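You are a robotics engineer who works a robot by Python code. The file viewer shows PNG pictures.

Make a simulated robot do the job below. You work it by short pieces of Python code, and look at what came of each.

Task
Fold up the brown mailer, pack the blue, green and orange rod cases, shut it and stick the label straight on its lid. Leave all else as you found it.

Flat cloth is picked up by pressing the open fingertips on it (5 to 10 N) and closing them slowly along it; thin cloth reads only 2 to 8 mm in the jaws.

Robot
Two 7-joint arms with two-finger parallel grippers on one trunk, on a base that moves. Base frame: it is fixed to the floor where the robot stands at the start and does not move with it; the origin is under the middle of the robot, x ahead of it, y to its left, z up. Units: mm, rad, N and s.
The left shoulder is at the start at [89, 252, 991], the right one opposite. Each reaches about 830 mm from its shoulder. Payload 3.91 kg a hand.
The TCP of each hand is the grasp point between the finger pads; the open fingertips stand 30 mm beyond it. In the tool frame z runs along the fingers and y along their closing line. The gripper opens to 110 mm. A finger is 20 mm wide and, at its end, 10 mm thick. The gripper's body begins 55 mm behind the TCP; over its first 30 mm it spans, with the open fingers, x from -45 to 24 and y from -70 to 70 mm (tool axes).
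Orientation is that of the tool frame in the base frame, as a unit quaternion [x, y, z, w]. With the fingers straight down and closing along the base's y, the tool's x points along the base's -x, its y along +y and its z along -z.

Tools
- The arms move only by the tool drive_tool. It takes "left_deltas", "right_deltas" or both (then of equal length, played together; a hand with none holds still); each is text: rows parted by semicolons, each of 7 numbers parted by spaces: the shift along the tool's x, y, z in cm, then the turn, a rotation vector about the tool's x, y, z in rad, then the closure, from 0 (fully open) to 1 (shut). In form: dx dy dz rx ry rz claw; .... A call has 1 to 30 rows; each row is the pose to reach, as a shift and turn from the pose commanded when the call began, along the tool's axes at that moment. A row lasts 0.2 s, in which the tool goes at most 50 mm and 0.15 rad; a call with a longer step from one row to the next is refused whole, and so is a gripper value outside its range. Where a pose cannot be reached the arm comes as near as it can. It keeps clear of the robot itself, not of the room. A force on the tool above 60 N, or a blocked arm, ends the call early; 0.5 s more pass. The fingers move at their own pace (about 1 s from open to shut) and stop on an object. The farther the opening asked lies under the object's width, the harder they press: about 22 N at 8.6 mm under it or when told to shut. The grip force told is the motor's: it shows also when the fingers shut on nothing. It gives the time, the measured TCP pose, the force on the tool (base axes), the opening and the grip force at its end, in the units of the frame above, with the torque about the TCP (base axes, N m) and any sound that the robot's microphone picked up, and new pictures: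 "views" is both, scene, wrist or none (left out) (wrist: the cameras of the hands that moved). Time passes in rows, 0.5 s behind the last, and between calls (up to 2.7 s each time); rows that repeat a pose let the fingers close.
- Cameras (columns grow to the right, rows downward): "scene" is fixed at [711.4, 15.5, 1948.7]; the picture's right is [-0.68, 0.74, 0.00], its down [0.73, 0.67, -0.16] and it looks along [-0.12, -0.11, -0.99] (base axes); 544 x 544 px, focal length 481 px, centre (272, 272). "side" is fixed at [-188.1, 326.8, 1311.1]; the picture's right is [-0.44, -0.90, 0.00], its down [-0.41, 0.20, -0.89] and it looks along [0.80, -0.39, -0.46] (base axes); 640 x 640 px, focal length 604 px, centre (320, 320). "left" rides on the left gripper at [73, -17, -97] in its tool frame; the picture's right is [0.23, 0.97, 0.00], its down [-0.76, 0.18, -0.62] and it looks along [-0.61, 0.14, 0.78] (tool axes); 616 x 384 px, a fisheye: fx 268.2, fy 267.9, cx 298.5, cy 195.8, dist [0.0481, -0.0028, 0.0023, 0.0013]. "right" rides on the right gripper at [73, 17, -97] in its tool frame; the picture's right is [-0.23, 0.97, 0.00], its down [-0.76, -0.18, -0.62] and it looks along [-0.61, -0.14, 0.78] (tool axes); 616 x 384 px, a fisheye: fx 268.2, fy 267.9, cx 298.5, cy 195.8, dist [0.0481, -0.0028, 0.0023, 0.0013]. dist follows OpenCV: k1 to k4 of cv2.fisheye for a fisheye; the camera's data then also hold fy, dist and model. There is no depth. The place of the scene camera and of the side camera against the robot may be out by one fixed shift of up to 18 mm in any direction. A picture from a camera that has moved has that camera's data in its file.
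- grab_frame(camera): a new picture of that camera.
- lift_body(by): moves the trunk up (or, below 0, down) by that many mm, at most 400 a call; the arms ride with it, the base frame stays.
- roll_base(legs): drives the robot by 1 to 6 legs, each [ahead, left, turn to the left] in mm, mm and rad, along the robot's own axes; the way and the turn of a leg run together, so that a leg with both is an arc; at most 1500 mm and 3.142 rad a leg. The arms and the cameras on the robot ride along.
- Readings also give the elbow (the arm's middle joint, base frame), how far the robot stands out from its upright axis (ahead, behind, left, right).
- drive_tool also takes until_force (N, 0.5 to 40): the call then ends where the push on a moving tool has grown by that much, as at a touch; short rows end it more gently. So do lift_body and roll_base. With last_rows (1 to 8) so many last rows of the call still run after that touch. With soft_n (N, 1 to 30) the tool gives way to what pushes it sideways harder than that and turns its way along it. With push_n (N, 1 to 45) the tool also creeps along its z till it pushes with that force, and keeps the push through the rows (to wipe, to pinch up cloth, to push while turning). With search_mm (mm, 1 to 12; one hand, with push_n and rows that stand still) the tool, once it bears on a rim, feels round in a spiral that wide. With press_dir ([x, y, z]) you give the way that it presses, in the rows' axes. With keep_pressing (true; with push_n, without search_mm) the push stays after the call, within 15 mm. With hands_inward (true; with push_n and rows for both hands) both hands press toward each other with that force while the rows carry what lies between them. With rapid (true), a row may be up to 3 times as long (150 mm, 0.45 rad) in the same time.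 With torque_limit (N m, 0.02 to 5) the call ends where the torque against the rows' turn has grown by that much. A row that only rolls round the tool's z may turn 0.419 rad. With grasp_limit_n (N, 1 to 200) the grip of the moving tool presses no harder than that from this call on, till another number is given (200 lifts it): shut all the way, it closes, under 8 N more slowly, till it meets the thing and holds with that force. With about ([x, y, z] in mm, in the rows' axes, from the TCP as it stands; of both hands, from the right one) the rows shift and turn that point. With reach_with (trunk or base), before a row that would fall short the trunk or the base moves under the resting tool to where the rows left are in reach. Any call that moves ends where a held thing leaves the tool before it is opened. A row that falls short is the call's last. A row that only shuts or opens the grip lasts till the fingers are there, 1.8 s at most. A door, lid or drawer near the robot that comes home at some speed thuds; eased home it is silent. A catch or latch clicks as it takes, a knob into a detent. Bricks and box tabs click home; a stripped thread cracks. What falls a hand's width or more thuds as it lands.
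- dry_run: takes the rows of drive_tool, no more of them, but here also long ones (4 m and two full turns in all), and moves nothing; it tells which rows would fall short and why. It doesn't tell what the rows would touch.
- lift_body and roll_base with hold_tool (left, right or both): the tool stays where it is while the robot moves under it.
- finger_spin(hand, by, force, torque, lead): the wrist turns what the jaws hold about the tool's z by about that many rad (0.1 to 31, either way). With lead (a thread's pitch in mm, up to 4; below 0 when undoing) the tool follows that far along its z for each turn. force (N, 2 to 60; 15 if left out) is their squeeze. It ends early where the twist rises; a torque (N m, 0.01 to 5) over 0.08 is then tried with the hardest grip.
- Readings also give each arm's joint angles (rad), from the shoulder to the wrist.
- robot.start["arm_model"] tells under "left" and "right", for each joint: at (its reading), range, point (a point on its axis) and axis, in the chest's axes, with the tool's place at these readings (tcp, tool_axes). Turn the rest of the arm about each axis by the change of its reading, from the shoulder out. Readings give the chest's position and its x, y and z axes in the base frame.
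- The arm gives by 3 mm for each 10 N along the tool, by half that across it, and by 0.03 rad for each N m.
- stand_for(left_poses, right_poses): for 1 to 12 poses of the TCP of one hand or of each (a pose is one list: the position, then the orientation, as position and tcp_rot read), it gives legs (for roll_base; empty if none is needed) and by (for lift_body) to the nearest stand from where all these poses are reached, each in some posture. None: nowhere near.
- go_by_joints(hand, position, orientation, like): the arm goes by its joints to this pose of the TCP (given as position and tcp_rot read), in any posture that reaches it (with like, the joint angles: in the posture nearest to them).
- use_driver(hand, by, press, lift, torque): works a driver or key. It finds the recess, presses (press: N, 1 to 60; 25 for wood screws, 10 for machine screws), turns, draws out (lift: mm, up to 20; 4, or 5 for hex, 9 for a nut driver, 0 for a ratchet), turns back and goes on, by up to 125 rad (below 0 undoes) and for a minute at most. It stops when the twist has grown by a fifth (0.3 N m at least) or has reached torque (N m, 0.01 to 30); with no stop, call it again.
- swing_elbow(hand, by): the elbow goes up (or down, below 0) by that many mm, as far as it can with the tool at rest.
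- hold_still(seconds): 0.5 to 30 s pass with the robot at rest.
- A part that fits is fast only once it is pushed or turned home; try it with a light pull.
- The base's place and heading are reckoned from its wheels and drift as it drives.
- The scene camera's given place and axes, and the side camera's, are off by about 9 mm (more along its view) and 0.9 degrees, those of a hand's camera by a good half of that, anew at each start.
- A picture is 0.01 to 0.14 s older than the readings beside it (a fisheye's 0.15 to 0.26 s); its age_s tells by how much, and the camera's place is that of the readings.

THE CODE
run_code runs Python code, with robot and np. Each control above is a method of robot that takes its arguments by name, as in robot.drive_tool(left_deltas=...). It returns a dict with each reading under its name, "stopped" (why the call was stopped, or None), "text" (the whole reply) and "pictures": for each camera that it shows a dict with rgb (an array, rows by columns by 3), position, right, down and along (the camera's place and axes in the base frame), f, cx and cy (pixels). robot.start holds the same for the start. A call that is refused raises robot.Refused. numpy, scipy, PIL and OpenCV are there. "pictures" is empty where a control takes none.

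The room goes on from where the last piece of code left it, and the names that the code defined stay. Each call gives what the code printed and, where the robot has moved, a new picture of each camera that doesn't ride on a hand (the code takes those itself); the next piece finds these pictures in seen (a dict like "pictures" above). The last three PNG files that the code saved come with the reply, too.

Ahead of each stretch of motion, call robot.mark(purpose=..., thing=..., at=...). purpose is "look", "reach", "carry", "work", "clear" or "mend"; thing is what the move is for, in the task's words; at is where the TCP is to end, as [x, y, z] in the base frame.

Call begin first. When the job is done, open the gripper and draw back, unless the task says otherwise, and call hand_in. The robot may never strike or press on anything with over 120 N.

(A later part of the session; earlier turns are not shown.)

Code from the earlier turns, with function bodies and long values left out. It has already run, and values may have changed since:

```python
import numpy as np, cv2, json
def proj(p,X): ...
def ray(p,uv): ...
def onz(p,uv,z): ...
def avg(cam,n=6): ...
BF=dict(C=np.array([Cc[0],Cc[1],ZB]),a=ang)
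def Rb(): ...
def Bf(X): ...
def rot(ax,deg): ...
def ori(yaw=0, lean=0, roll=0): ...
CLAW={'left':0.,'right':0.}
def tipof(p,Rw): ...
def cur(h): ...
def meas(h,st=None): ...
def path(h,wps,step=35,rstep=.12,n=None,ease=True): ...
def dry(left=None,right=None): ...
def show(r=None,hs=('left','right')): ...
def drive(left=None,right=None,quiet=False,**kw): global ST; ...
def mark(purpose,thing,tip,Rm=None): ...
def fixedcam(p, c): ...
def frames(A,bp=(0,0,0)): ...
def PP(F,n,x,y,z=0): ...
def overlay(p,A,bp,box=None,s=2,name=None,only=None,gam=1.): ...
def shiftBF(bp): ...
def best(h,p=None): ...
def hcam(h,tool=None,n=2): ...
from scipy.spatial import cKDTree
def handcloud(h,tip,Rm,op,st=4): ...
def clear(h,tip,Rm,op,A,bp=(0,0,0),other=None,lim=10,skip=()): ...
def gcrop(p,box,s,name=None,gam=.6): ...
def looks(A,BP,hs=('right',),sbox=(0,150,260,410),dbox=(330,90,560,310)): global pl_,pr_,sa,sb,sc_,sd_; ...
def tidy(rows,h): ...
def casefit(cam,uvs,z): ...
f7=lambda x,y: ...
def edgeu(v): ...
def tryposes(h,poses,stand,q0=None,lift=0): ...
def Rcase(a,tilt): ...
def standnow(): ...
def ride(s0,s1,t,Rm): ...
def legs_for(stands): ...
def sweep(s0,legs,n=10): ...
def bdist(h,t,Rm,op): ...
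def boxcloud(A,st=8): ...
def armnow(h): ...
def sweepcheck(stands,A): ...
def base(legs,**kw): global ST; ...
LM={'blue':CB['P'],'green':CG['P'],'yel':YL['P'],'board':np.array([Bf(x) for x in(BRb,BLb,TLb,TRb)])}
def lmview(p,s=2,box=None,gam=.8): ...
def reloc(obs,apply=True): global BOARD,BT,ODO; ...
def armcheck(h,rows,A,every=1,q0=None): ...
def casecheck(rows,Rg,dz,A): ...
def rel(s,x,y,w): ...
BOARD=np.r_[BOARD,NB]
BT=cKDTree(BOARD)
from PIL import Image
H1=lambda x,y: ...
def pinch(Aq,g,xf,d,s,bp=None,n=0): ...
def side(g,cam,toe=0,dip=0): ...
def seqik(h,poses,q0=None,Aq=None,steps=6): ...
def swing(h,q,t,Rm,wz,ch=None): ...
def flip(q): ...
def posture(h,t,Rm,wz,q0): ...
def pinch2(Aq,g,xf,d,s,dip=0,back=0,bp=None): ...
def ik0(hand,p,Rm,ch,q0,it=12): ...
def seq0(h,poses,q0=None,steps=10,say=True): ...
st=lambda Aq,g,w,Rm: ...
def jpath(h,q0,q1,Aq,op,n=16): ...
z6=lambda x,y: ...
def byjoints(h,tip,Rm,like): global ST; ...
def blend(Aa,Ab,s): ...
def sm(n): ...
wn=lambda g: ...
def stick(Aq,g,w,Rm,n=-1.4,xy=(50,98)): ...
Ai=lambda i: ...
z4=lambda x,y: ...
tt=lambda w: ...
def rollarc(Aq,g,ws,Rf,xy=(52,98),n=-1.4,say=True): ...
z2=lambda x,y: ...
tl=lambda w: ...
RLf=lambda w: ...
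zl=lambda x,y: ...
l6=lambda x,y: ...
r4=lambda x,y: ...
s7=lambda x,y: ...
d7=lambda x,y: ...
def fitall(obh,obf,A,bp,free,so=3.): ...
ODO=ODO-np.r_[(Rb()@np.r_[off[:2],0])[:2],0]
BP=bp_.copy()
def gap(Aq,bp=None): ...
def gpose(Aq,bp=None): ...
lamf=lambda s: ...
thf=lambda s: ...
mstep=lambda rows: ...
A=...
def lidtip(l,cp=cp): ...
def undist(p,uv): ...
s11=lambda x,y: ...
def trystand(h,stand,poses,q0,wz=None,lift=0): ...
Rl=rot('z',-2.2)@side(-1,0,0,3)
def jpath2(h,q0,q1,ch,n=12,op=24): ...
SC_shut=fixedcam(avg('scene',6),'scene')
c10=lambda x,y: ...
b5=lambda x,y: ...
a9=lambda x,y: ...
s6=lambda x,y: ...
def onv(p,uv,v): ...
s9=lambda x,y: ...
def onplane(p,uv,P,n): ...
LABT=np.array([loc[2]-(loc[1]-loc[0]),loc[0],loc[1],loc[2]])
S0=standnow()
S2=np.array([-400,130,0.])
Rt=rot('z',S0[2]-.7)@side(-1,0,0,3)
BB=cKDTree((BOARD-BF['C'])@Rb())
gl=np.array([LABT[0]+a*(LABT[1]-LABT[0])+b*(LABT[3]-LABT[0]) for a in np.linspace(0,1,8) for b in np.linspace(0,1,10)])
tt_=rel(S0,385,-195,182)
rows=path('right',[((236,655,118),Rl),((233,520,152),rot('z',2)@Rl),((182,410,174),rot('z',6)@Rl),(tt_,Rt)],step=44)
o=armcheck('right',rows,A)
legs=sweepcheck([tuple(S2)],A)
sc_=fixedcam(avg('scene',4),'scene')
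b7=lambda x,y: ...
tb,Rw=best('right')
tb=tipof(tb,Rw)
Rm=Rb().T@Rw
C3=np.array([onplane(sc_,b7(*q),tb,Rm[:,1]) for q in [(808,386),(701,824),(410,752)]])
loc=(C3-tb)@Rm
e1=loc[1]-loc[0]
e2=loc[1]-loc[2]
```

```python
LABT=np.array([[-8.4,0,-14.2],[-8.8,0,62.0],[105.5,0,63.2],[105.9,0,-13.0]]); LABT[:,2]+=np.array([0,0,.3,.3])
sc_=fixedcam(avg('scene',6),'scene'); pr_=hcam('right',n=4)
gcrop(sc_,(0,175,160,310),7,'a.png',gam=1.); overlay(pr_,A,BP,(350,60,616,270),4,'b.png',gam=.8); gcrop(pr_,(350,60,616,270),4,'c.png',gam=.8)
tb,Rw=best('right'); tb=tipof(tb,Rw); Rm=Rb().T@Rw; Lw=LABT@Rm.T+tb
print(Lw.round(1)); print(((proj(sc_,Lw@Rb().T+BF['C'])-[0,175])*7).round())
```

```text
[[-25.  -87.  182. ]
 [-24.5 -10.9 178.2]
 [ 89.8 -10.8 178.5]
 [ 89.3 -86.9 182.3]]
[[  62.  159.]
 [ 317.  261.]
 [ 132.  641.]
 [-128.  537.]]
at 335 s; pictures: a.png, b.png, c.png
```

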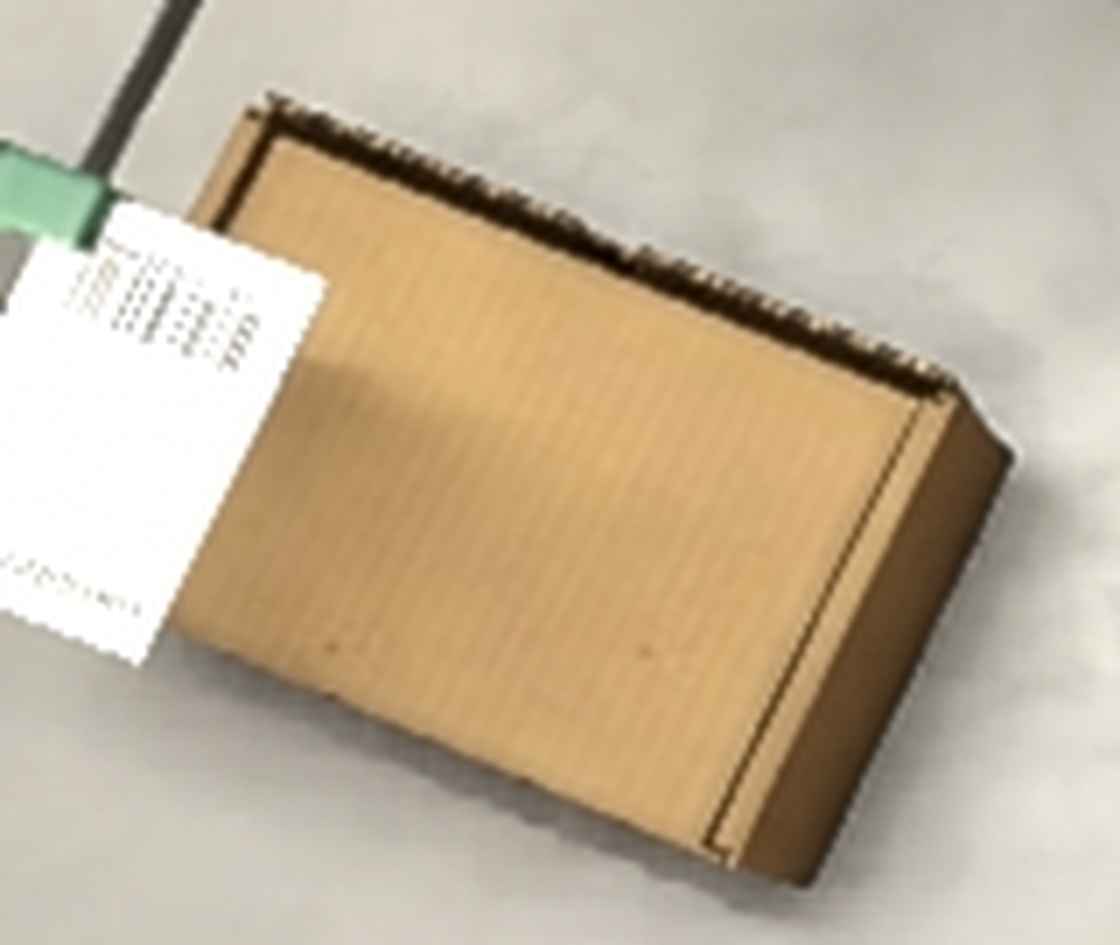

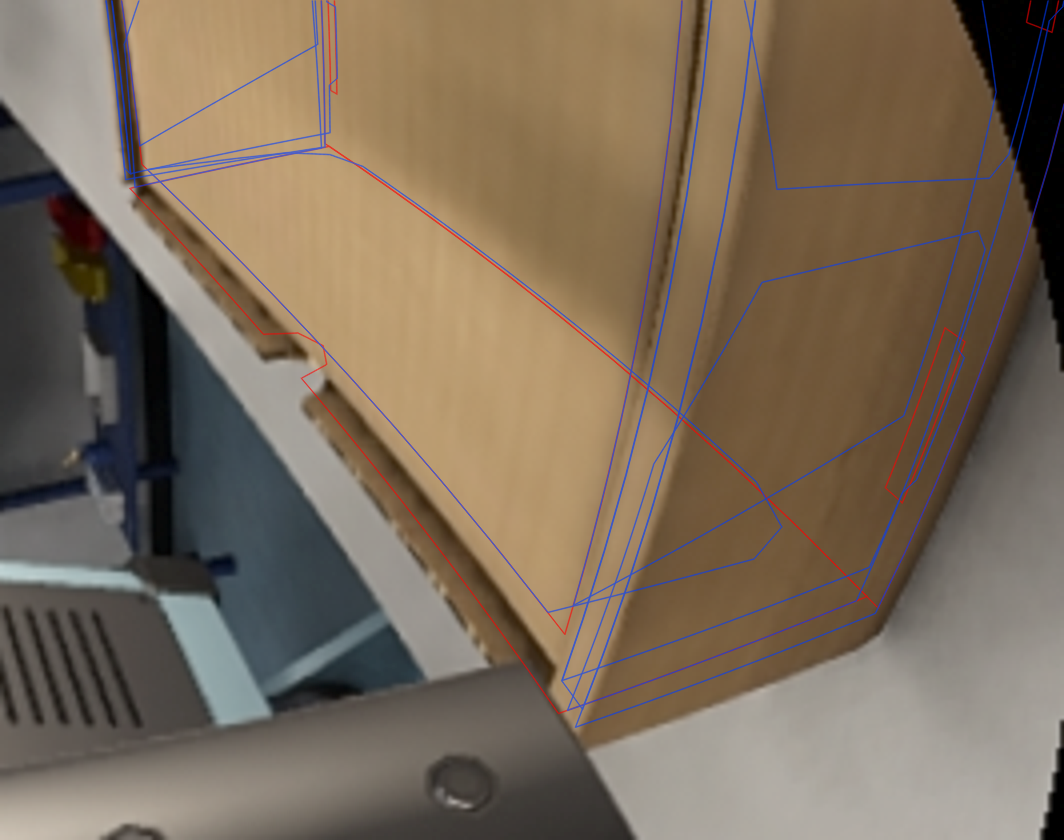

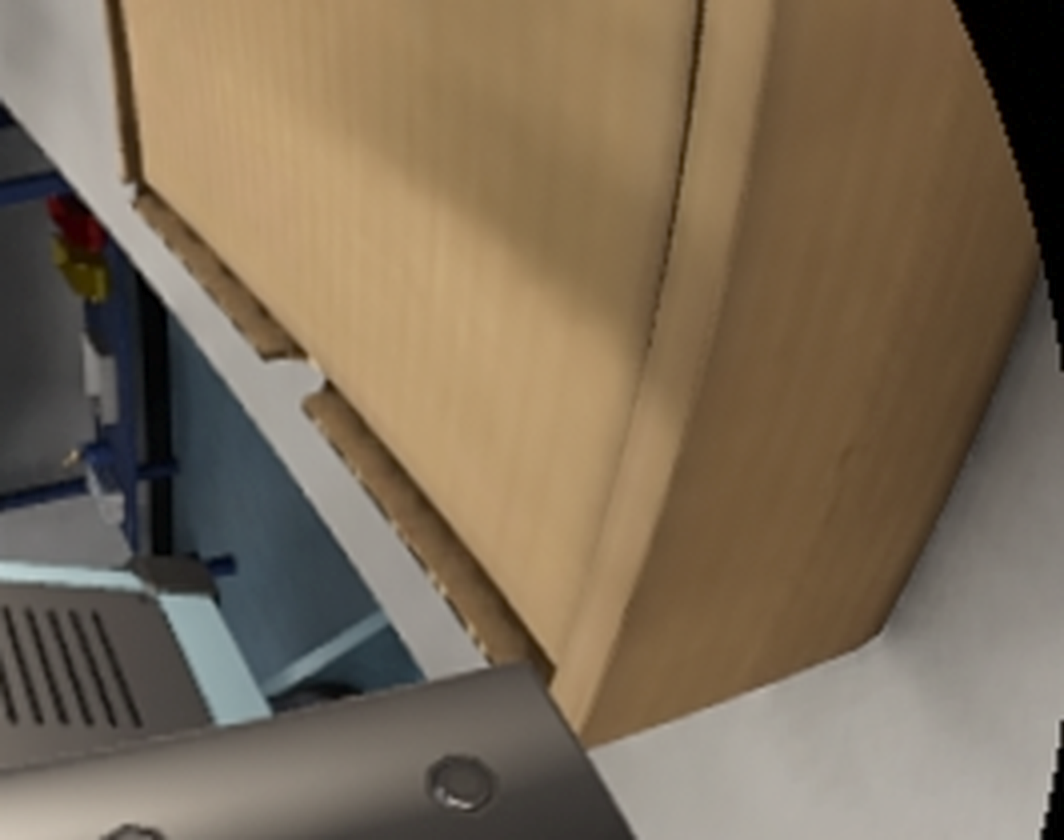

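```python
P2=np.array([onplane(sc_,s7(*q),tb,Rm[:,1]) for q in [(328,279),(142,666)]]); d=(P2-Lw[1:3]); print(d.round(1))
def reloc_xy(x):
    global BOARD,BT,ODO
    Bl=(BOARD-BF['C'])@Rb(); C0=BF['C'].copy(); shiftBF(x); BOARD=Bl@Rb().T+BF['C']; BT=cKDTree(BOARD)
    Rz=rot('z',x[2]); o=Rz@(np.r_[ODO[:2],0]-C0*[1,1,0])+BF['C']*[1,1,0]; ODO=np.array([o[0],o[1],ODO[2]+np.radians(x[2])])
reloc_xy(np.array([-d[:,0].mean(),-d[:,1].mean(),0]))
sc_=fixedcam(avg('scene',6),'scene'); SC_shut=fixedcam(SC_shut if False else avg('scene',2),'scene')
# lid outline from the scene picture
lid=np.array([Bf(onz(sc_,s7(*q),861+z)) for q,z in [((277,137),72),((922,400),72),((705,843),75),((178,630),75)]]); print(lid.round(1))
fr=lid[1]-lid[0]; lf=lid[2]-lid[1]; bk=lid[2]-lid[3]
print('front edge',np.degrees(np.arctan2(-fr[0],fr[1])).round(2),'left edge',np.degrees(np.arctan2(lf[1],lf[0])).round(2),'back',np.degrees(np.arctan2(-bk[0],bk[1])).round(2),np.linalg.norm(fr),np.linalg.norm(lf))
overlay(hcam('right'),A,BP,(350,60,616,270),4,'b.png',gam=.8); overlay(sc_,A,BP,(0,175,160,310),7,'a.png'); print(BP)
```

```text
[[ 3.6  5.1 -0.2]
 [ 5.3  5.4 -0.3]]
[[-67.8 -99.6  72. ]
 [-62.8 121.2  72. ]
 [ 85.5 117.3  75. ]
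 [ 83.6 -57.8  75. ]]
front edge -1.3 left edge -1.53 back -0.61 220.8544480761354 148.3631873728595
[ 4.79650929  7.15641529 -0.65738306]
at 335 s; pictures: b.png, a.png
```

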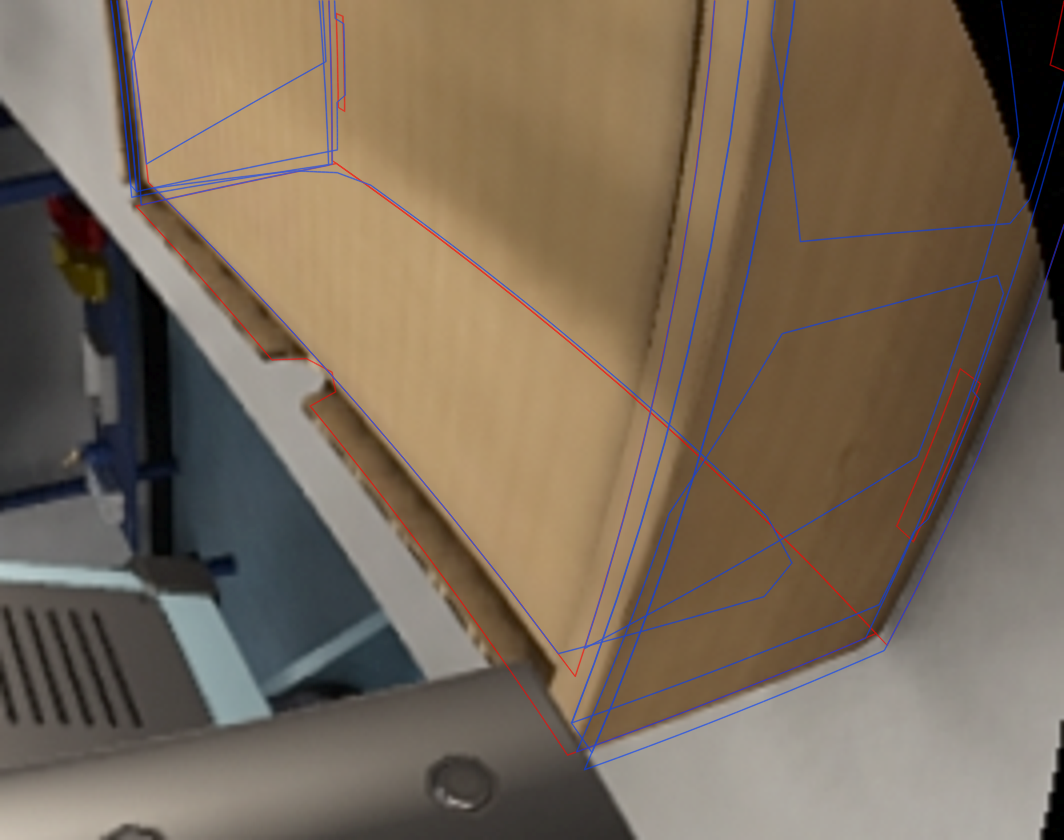

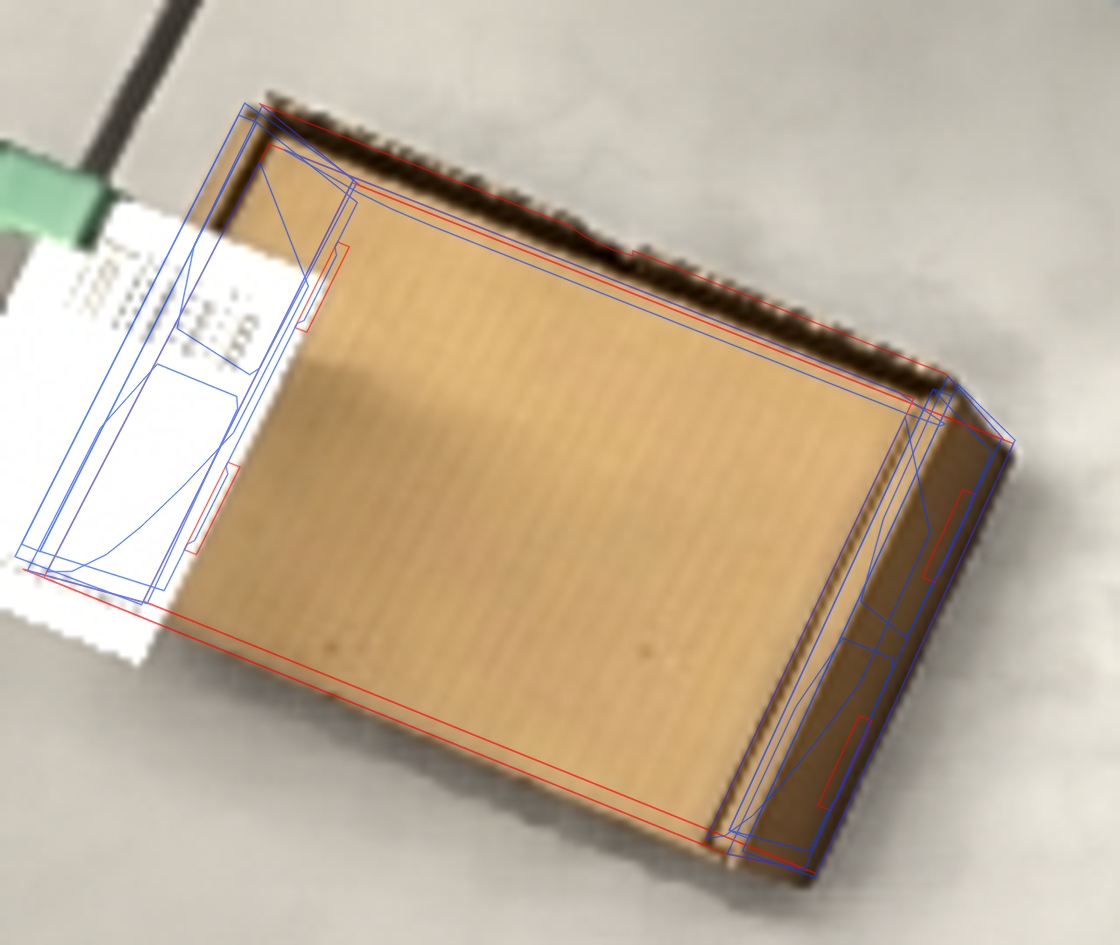

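```python
BP=np.array([5.8,9.2,-1.3]); A['lid']=94.1
def labpose(c,yaw,alpha=11,zfar=74.6,dyaw=.65):
    """tip pose that puts the label's far edge where it belongs on the lid"""
    Rm=rot('z',yaw-dyaw)@side(-1,-alpha,0,0); far=np.r_[c,zfar]+rot('z',yaw)@[57.15,0,0]
    return far-Rm@LABT[2:].mean(0),Rm
LC=np.array([7.3,-12.5]); LY=-1.3
fin=labpose(LC,LY); print(fin[0],(LABT@fin[1].T+fin[0]).round(1)); print(clear('right',*fin,0,A,BP,None,14))
hovR=(fin[0]+[0,-4,11],fin[1])
RLp=ori(LY,6,0); pin=np.r_[LC,76.5]+rot('z',LY)@[57.15,0,0]
rowsR=path('right',[(hovR[0]+[4,-10,35],hovR[1]),hovR],n=7)
rowsL=tidy(path('left',[((-30,270,178),side(1,158,-3,76),18),((50,70,150),RLp,36),(pin+[0,0,42],RLp,36)],step=44),'left')
print(len(rowsL),mstep(rowsL),mstep(rowsR))
for i in range(len(rowsL)):
    j=min(i,6); oth=handcloud('right',*rowsR[j][:2],0); oth['lab']=gl@rowsR[j][1].T+rowsR[j][0]
    c=clear('left',*rowsL[i][:2],36,A,BP,oth,20); d_=clear('right',*rowsR[j][:2],0,A,BP,None,10) if i<7 else {}
    if c or d_: print(i,c,d_)
print(clear('left',pin,RLp,36,A,BP,handcloud('right',*fin,0),1))
seq0('left',rowsL[3::4]+[rowsL[-1],(pin,RLp),(pin-[100,0,0],RLp)]); seq0('right',[hovR,fin,(fin[0]-[30,0,0],fin[1])]); dry(left=rowsL,right=rowsR);
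```

```text
[-40.12691183 -35.65126242  94.76851081] [[-48.9 -49.6  96.4]
 [-46.7  26.6  96.4]
 [ 65.5  24.3  74.6]
 [ 63.3 -51.9  74.6]]
{'fin+/lid': 5.3, 'fin+/efR': 7.7, 'fin+/wR': 6.6, 'fin+/sR': 5.0, 'fin+/mR': 3.6, 'fin+/rR': 5.0, 'body/f': 13.5, 'body/efR': 9.2, 'body/sR': 4.8, 'body/mR': 4.1, 'body/rR': 8.7, 'motor/sR': 13.1, 'motor/mR': 13.3}
16 0.09706868104125344 0.0559394219681848
{}
[-67 365 185] d296 e0/0.00 board fa183 h157 low179 el [-234  693  314] q [ 1.69  1.28 -1.06  2.38 -1.27  1.48 -1.4 ]
[-12 228 174] d358 e0/0.00 board fa129 h225 low171 el [-72 561 305] q [ 1.81  0.65 -1.23  2.15 -1.51  1.65 -1.32]
[ 44  92 155] d473 e0/0.00 board fa128 h350 low153 el [-18 399 324] q [ 1.9   0.14 -1.41  1.67 -1.67  1.71 -1.6 ]
[ 64 -14 118] d557 e0/0.00 board fa213 h320 low117 el [-32 285 316] q [ 1.88 -0.21 -1.48  1.23 -1.75  1.63 -1.74]
[ 64 -14 118] d557 e0/0.00 board fa213 h320 low117 el [-32 285 316] q [ 1.88 -0.21 -1.48  1.23 -1.75  1.63 -1.74]
[ 64 -14  76] d558 e0/0.00 board fa207 h309 low75 el [-34 286 294] q [ 1.82 -0.2  -1.54  1.23 -1.8   1.57 -1.74]
[-36 -14  76] d493 e0/0.00 board fa198 h368 low75 el [-32 294 286] q [ 1.8  -0.18 -1.55  1.58 -1.81  1.63 -1.42]
[-40 -40 106] d400 e0/0.00 board fa209 h209 low38 el [-219 -429  299] q [ 1.83  1.24 -2.21  1.99  0.29  0.87 -0.7 ]
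[-40 -36  95] d405 e0/0.00 board fa206 h206 low27 el [-212 -425  293] q [ 1.8   1.21 -2.2   1.97  0.31  0.87 -0.74]
[-70 -36  95] d383 e0/0.00 board fa233 h233 low27 el [-231 -434  294] q [ 1.79  1.27 -2.23  2.05  0.28  0.84 -0.77]
every row is in reach
at 335 s; pictures: scene, side
```

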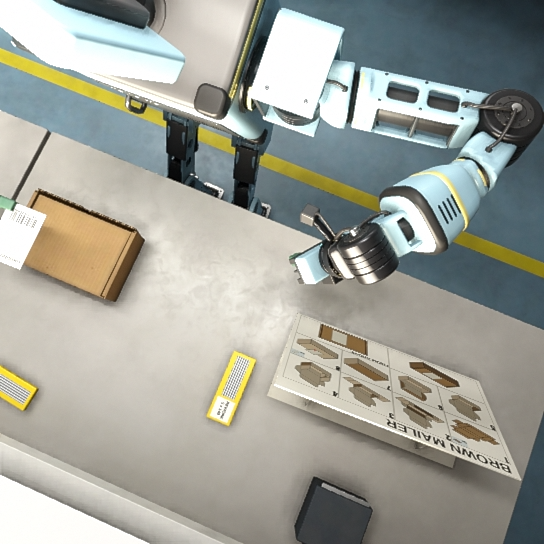

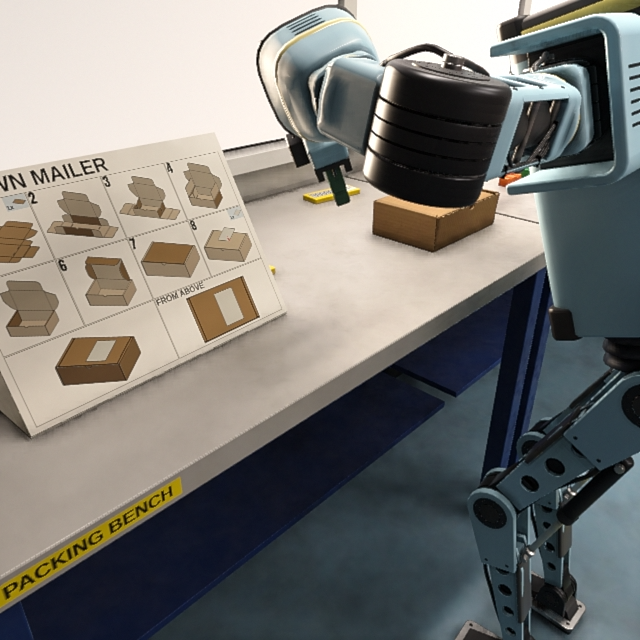

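```python
LC=np.array([7.3,-14.0]); fin=labpose(LC,LY); hovR=(fin[0]+[0,-4,11],fin[1]); pin=np.r_[LC,76.5]+rot('z',LY)@[57.15,0,0]
rowsR=path('right',[(hovR[0]+[4,-10,35],hovR[1]),hovR],n=8)
rowsL=tidy(path('left',[((-30,270,178),side(1,158,-3,76),18),((50,70,150),RLp,36),(pin+[0,0,42],RLp,36)],step=44),'left')
mark('carry','label',*fin)
r=drive(left=rowsL,right=rowsR)
pl_=hcam('left',n=5); pr_=hcam('right',n=4); sc_=fixedcam(avg('scene',3),'scene')
def labnow():
    tb,Rw=best('right'); return LABT@(Rb().T@Rw).T+tipof(tb,Rw)
LM['label']=labnow()
Image.fromarray(lmview(pl_,gam=.9)).save('a.png'); gcrop(pl_,(0,0,616,384),2,'b.png',gam=1.); Image.fromarray(lmview(pr_,gam=.8)).save('c.png')
```

```text
>> left joints allow a turn about the tool's z of: [1.222, -4.887] | right joints allow a turn about the tool's z of: [3.84, -2.618] | stops so far: 2
L tip [ 65.5 -16.1 119.1] cmd [ 64.4 -15.3 118.5] dR [ 0.2 -0.2  0.3] F [ 0.1 -0.3 -0.1] T [-0.   -0.01 -0.02] op 36.2 g 0.0 q [ 1.89 -0.21 -1.48  1.23 -1.75  1.63 -1.74]
R tip [-39.9 -40.6 107.3] cmd [-40.1 -41.2 105.8] dR [-0.2  0.  -0.1] F [-0.4  0.7 -0.1] T [-0.01  0.04  0.03] op 0.0 g 21.4 q [ 1.82  1.25 -2.18  2.    0.27  0.86 -0.69]
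at 339 s; pictures: scene, side, a.png, b.png, c.png
```

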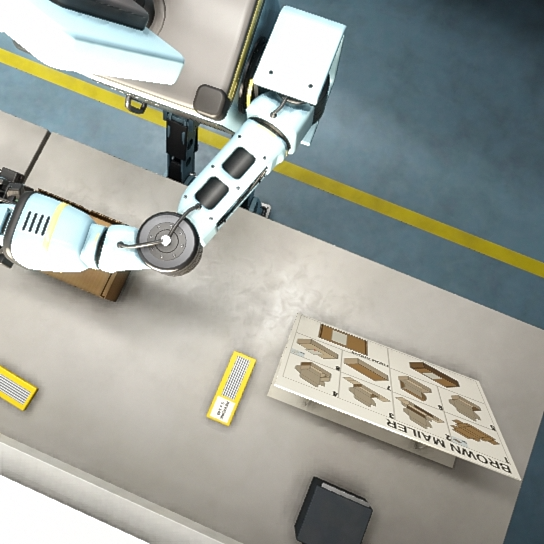

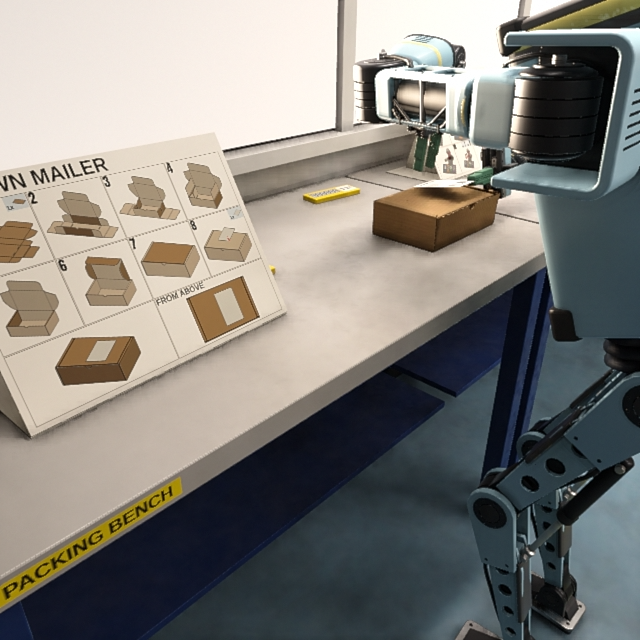

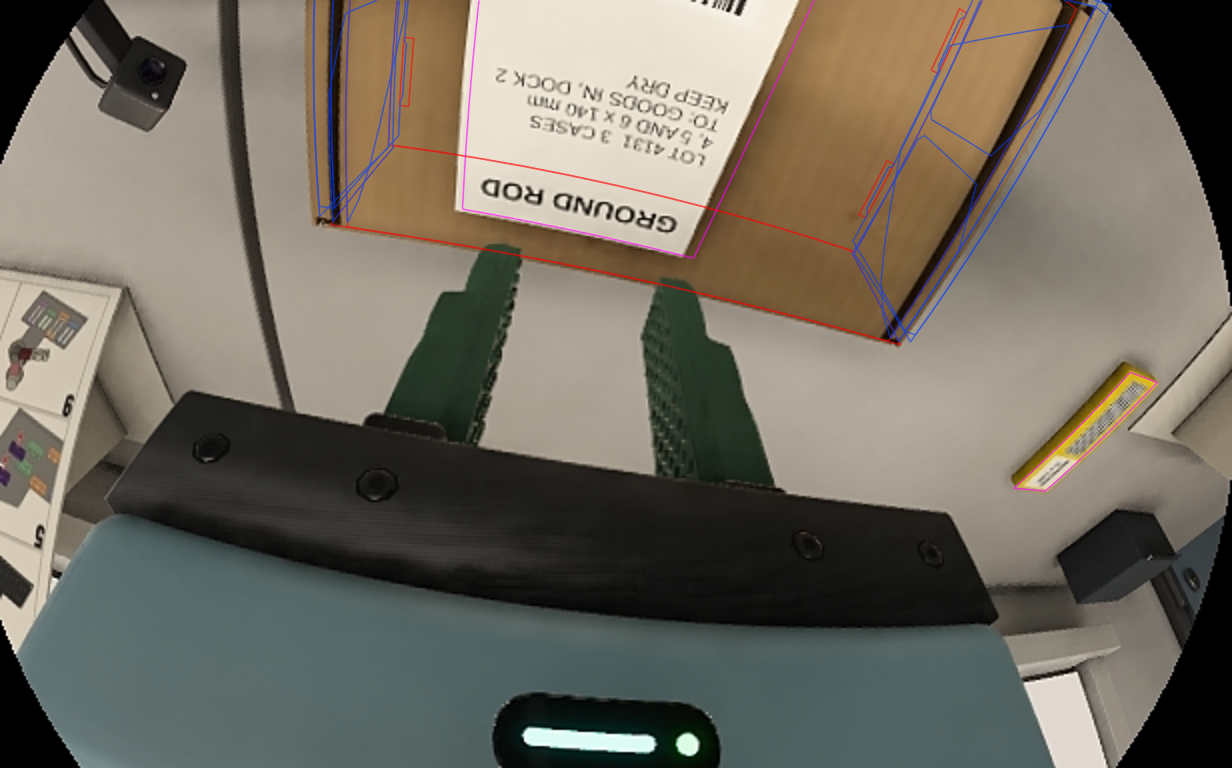

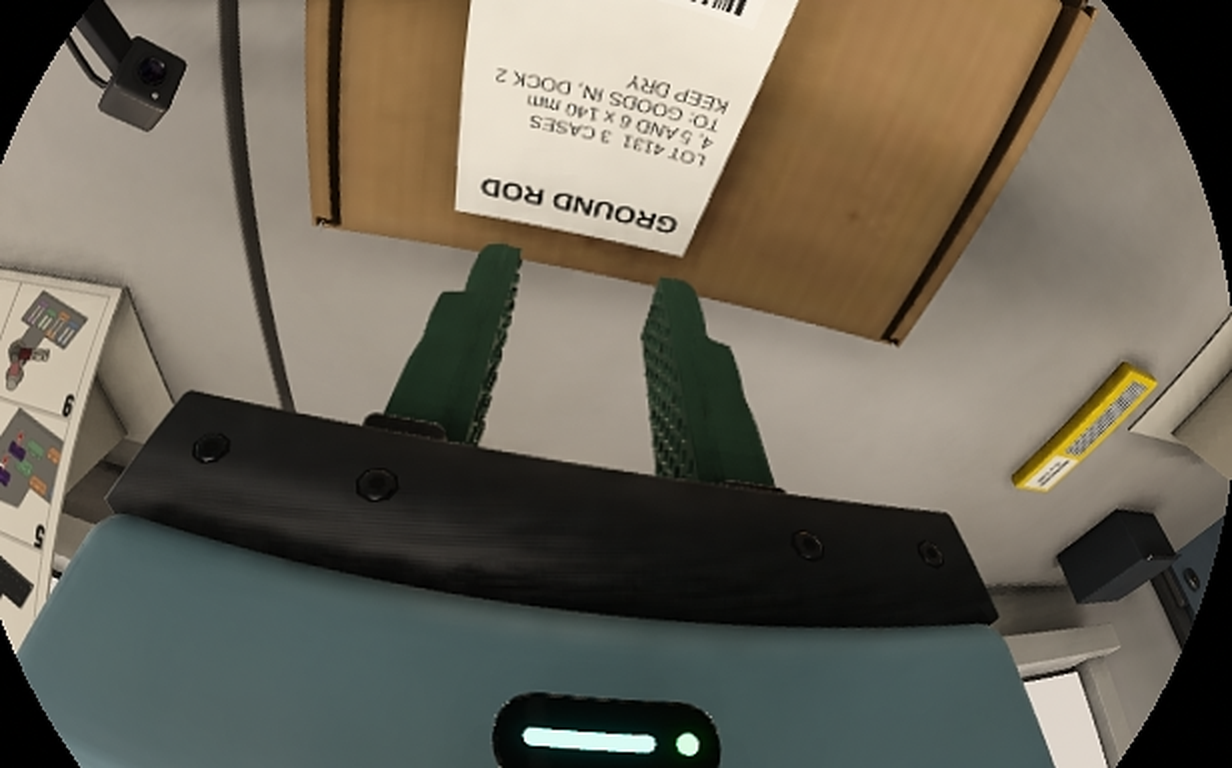

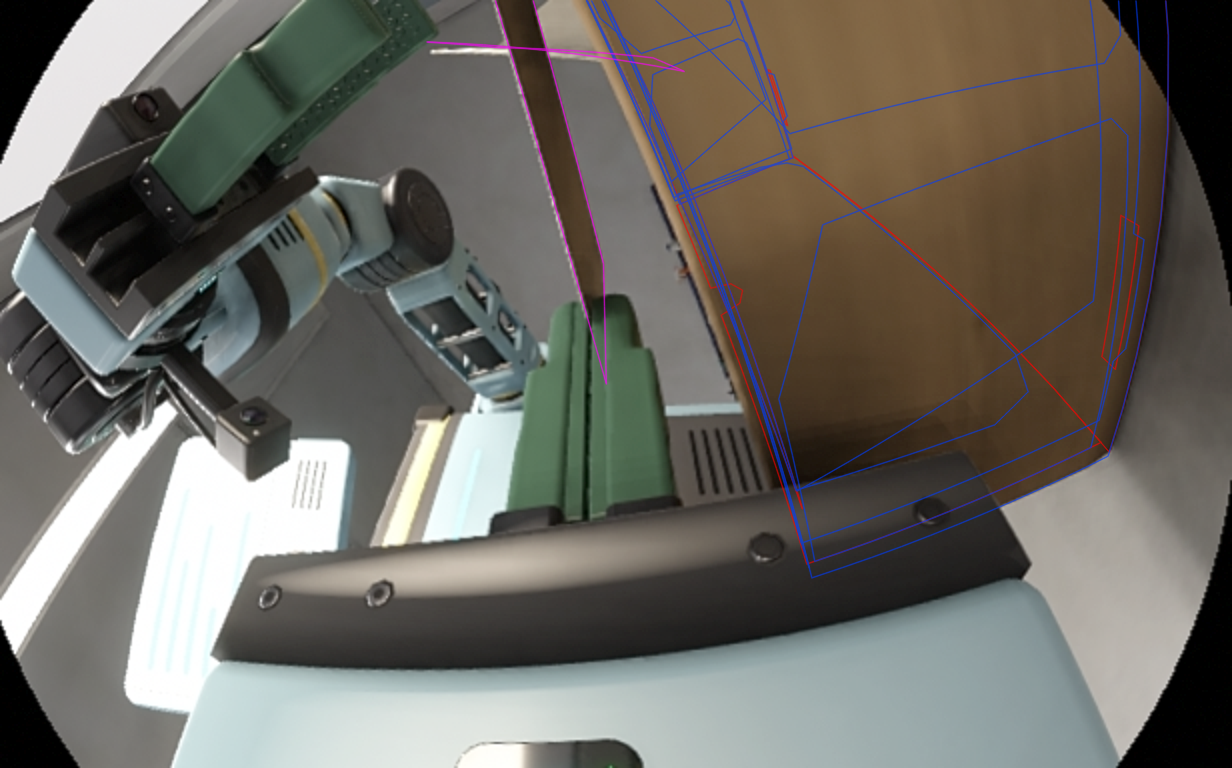

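```python
from scipy.ndimage import map_coordinates
def edgefit(p,P0,P1,nrm,sign,span=7,n=25,chan=None):
    """find the edge near the 3D segment P0-P1, searching along nrm; sign>0: brighter toward +nrm"""
    g=p['rgb'].astype(float).mean(2) if chan is None else p['rgb'][:,:,chan].astype(float); ds=np.arange(-span,span+.01,.1); pts=[]
    for a in np.linspace(0,1,n):
        X=P0+a*(P1-P0)+ds[:,None]*nrm; uv=proj(p,X@Rb().T+BF['C'])
        if uv[:,1].min()<1 or uv[:,0].min()<1 or uv[:,0].max()>g.shape[1]-2: continue
        v=map_coordinates(g,[uv[:,1]-.5,uv[:,0]-.5],order=3); gr=np.gradient(v)*sign; gr=np.convolve(gr,np.ones(5)/5,'same'); k=int(np.argmax(gr)); pts.append(X[k])
    pts=np.array(pts); c=pts.mean(0)
    for it in range(2):
        dv=np.linalg.svd(pts[:,:2]-c[:2])[2][0]; res=(pts[:,:2]-c[:2])@[-dv[1],dv[0]]; keep=np.abs(res)<max(2*res.std(),.15); pts=pts[keep]; c=pts.mean(0)
    dv=np.linalg.svd(pts[:,:2]-c[:2])[2][0]; ang=np.degrees(np.arctan2(dv[1],dv[0])); ang=(ang+45)%90-45
    return c.round(1),round(ang,2),len(pts),round(res.std(),2)
Lw=labnow(); ey=np.array([0,1.,0]); ex=(Lw[3]-Lw[0])/np.linalg.norm(Lw[3]-Lw[0]); print(Lw.round(1))
print('label right',edgefit(pl_,Lw[0]+ex*35,Lw[3]-ex*4,ey,1,chan=2)); print('label left',edgefit(pl_,Lw[1]+ex*35,Lw[2]-ex*4,ey,-1,chan=2)); print('label far',edgefit(pl_,Lw[3]+ey*4,Lw[2]-ey*8,ex,-1,chan=2))
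F=frames(A,BP); lp=lambda x,y:PP(F,'lid',x,y,-1.4)
print('lid right',edgefit(pl_,lp(8,-110),lp(110,-110),ey,1,chan=0)); print('lid left',edgefit(pl_,lp(8,110),lp(135,110),ey,-1,chan=0))
print('back',edgefit(pl_,lp(0,-105),lp(0,-62),np.array([1.,0,0]),1,chan=2),edgefit(pl_,lp(0,30),lp(0,105),np.array([1.,0,0]),1,chan=2))
```

```text
[[-48.9 -54.5 107.9]
 [-46.5  21.7 107.8]
 [ 65.7  19.   85.9]
 [ 63.3 -57.2  86.1]]
label right (array([ 30.1, -58.4,  92.5]), np.float64(-1.47), 20, np.float64(0.1))
label left (array([25.3, 16.6, 93.8]), np.float64(-1.45), 24, np.float64(0.1))
label far (array([ 65.5, -22. ,  85.8]), np.float64(-1.37), 22, np.float64(0.14))
lid right (array([  41.3, -103.2,   74.1]), np.float64(-1.75), 17, np.float64(0.11))
lid left (array([ 16.4, 112.7,  73.5]), np.float64(-0.68), 24, np.float64(0.07))
back (array([ 84.8, -75.9,  74.9]), np.float64(-1.39), 24, np.float64(0.19)) (array([88.2, 75.8, 74.9]), np.float64(-1.39), 23, np.float64(0.14))
at 339 s; pictures: none, as the robot has not moved
```

```python
t0,Rm=cur('right'); tf_=fin[0]+[0,0,-.6]; tL,RL=cur('left'); pinc=np.array([64.4,-17.0,77.3])
rowsR=[(t0+(tf_-t0)*s,Rm,1.) for s in (.3,.6,.85,1.)]
rowsL=[(tL+(pinc+[0,0,7]-tL)*s,RL,CLAW['left']) for s in (.2,.5,.8,1.)]
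r=drive(left=rowsL,right=rowsR)
pl_=hcam('left',n=2); gcrop(pl_,(150,0,450,200),4,'a.png',gam=1.)
mark('work','label',pinc,RL)
r=drive(left=[(pinc+[0,0,d],RL,CLAW['left']) for d in (4.5,2.5,.5,-1.5,-3.5,-5.5)],until_force=3.5)
pl_=hcam('left',n=3); gcrop(pl_,(150,0,450,200),4,'b.png',gam=1.); pr_=hcam('right',n=2); gcrop(pr_,(0,0,616,384),2,'c.png',gam=.8)
```

```text
>> left joints allow a turn about the tool's z of: [1.222, -4.887] | right joints allow a turn about the tool's z of: [3.84, -2.618] | stops so far: 2
L tip [ 65.5 -17.5  84.8] cmd [ 64.4 -17.   84.3] dR [ 0.1 -0.3  0.3] F [-0.8 -0.4  0.3] T [ 0.    0.01 -0.03] op 36.2 g 0.2 q [ 1.84 -0.22 -1.53  1.22 -1.79  1.58 -1.74]
R tip [-38.6 -36.5  94. ] cmd [-40.1 -37.2  94.2] dR [-0.2  0.  -0.1] F [ 0.2 -0.3  0.2] T [0.02 0.   0.  ] op 0.0 g 20.7 q [ 1.78  1.22 -2.17  1.97  0.29  0.86 -0.72]
STOPPED: stopped in row 5 (left hand): the force on the tool changed by as much as was asked; the commanded pose now lies on the row's line, as far along as the tool got
  >> left joints allow a turn about the tool's z of: [1.222, -4.887] | stops so far: 2 | stopped in row 5 (left hand): the force on the tool changed by as much as was asked; the commanded pose now lies on the row's line, as far along as the tool got
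L tip [ 66.3 -18.2  77.6] cmd [ 66.3 -18.2  77.6] dR [0. 0. 0.] F [ 0.5 -0.2 -0.3] T [ 0.   -0.02  0.02] op 36.2 g 0.0 q [ 1.83 -0.22 -1.54  1.22 -1.79  1.57 -1.74]
R tip [-38.7 -36.4  94. ] cmd [-40.1 -37.2  94.2] dR [-0.2  0.  -0.1] F [-0.   0.2  0.4] T [-0.   -0.03  0.02] op 0.0 g 20.4 q [ 1.78  1.22 -2.17  1.97  0.29  0.86 -0.72]
at 342 s; pictures: scene, side, a.png, b.png, c.png
```

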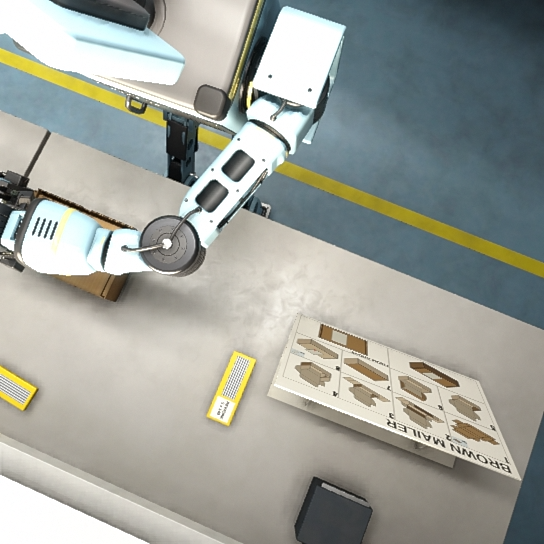

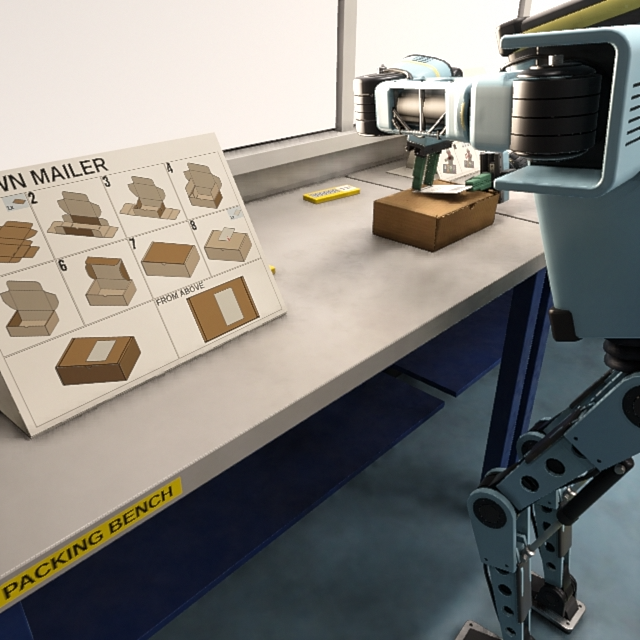

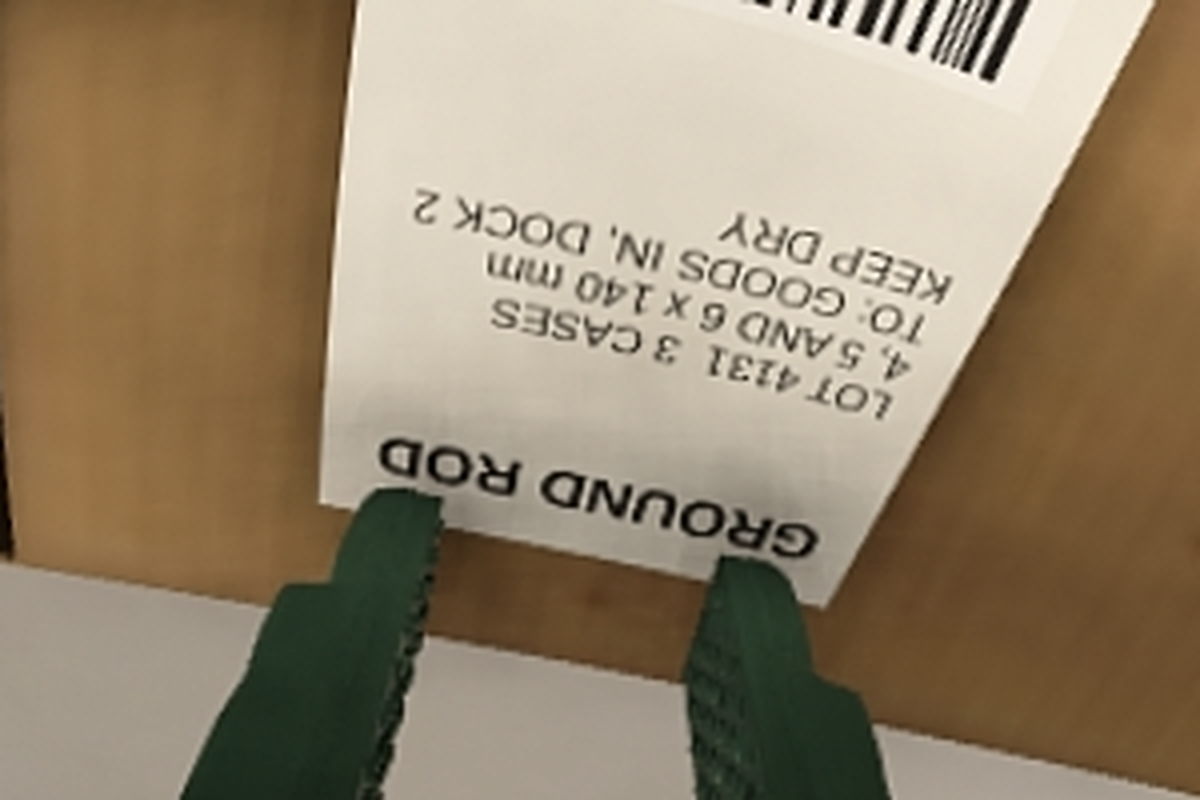

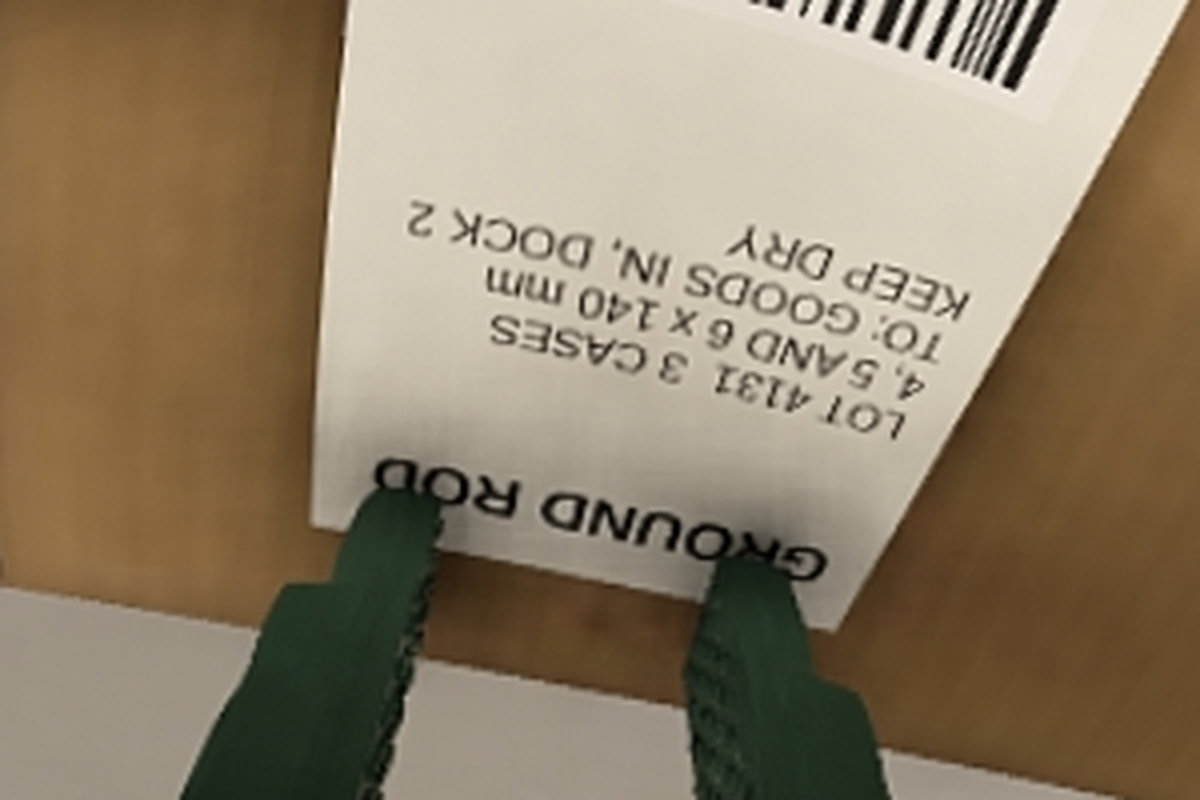

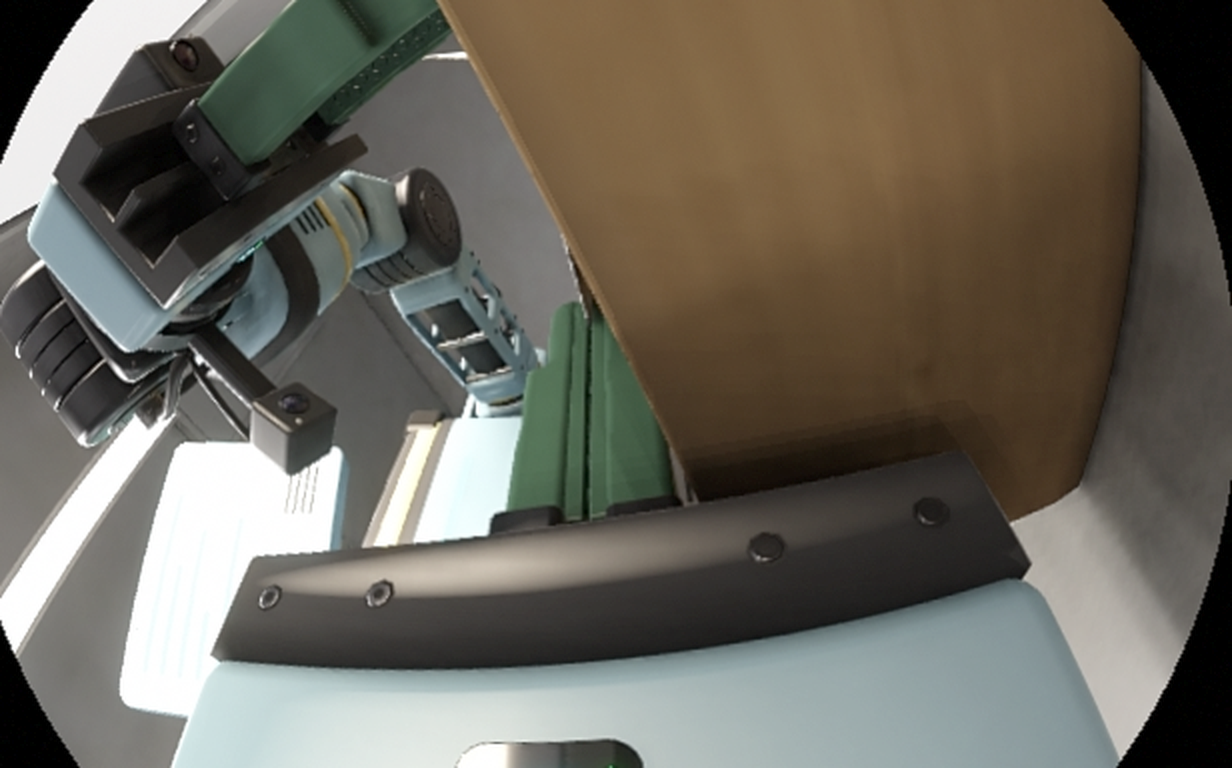

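```python
print(cur('left')); print(cur('right'))
print(meas('left')); print(meas('right'))
```

```text
(array([ 66.31248171, -18.1837612 ,  77.57877618]), array([[-0.99388665,  0.01765291,  0.10898484],
       [ 0.01800875,  0.99983523,  0.00228154],
       [-0.1089266 ,  0.00423028, -0.99404079]]))
(array([-40.12691183, -37.15126242,  94.16851081]), array([[ 0.98105873, -0.1906985 ,  0.03402735],
       [-0.03340217,  0.00649272,  0.9994209 ],
       [-0.190809  , -0.98162718,  0.        ]]))
(array([ 66.31248171, -18.1837612 ,  77.57877618]), array([[-0.99388665,  0.01765291,  0.10898484],
       [ 0.01800875,  0.99983523,  0.00228154],
       [-0.1089266 ,  0.00423028, -0.99404079]]))
(array([-38.74289746, -36.40638272,  94.01246318]), array([[ 0.98086204, -0.19124322,  0.03654723],
       [-0.03643037,  0.00412817,  0.99932767],
       [-0.19126551, -0.981534  , -0.00291789]]))
at 342 s; pictures: none, as the robot has not moved
```

```python
print(A, BP)
looks(A,BP,hs=('right','left'))
print(labnow().round(1))
show()
```

```text
{'f': np.float64(87.80277544839066), 'b': np.float64(86.98468587181753), 'efL': 90, 'efR': 90, 'ebL': 90, 'ebR': 90, 'sL': 89, 'sR': 89, 'rL': 181, 'rR': 181, 'lid': 94.1, 'wL': np.float64(90.07399347272114), 'wR': np.float64(86.75321071573617), 'tf': 86} [ 5.8  9.2 -1.3]
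[[-47.4 -50.2  96. ]
 [-45.   25.9  95.9]
 [ 67.2  23.3  74. ]
 [ 64.8 -52.9  74.2]]
L tip [ 66.3 -18.2  77.6] cmd [ 66.3 -18.2  77.6] dR [0. 0. 0.] F [ 0.5 -0.2 -0.3] T [ 0.   -0.02  0.02] op 36.2 g 0.0 q [ 1.83 -0.22 -1.54  1.22 -1.79  1.57 -1.74]
R tip [-38.7 -36.4  94. ] cmd [-40.1 -37.2  94.2] dR [-0.2  0.  -0.1] F [-0.   0.2  0.4] T [-0.   -0.03  0.02] op 0.0 g 20.4 q [ 1.78  1.22 -2.17  1.97  0.29  0.86 -0.72]
at 342 s; pictures: a.png, b.png, c.png
```

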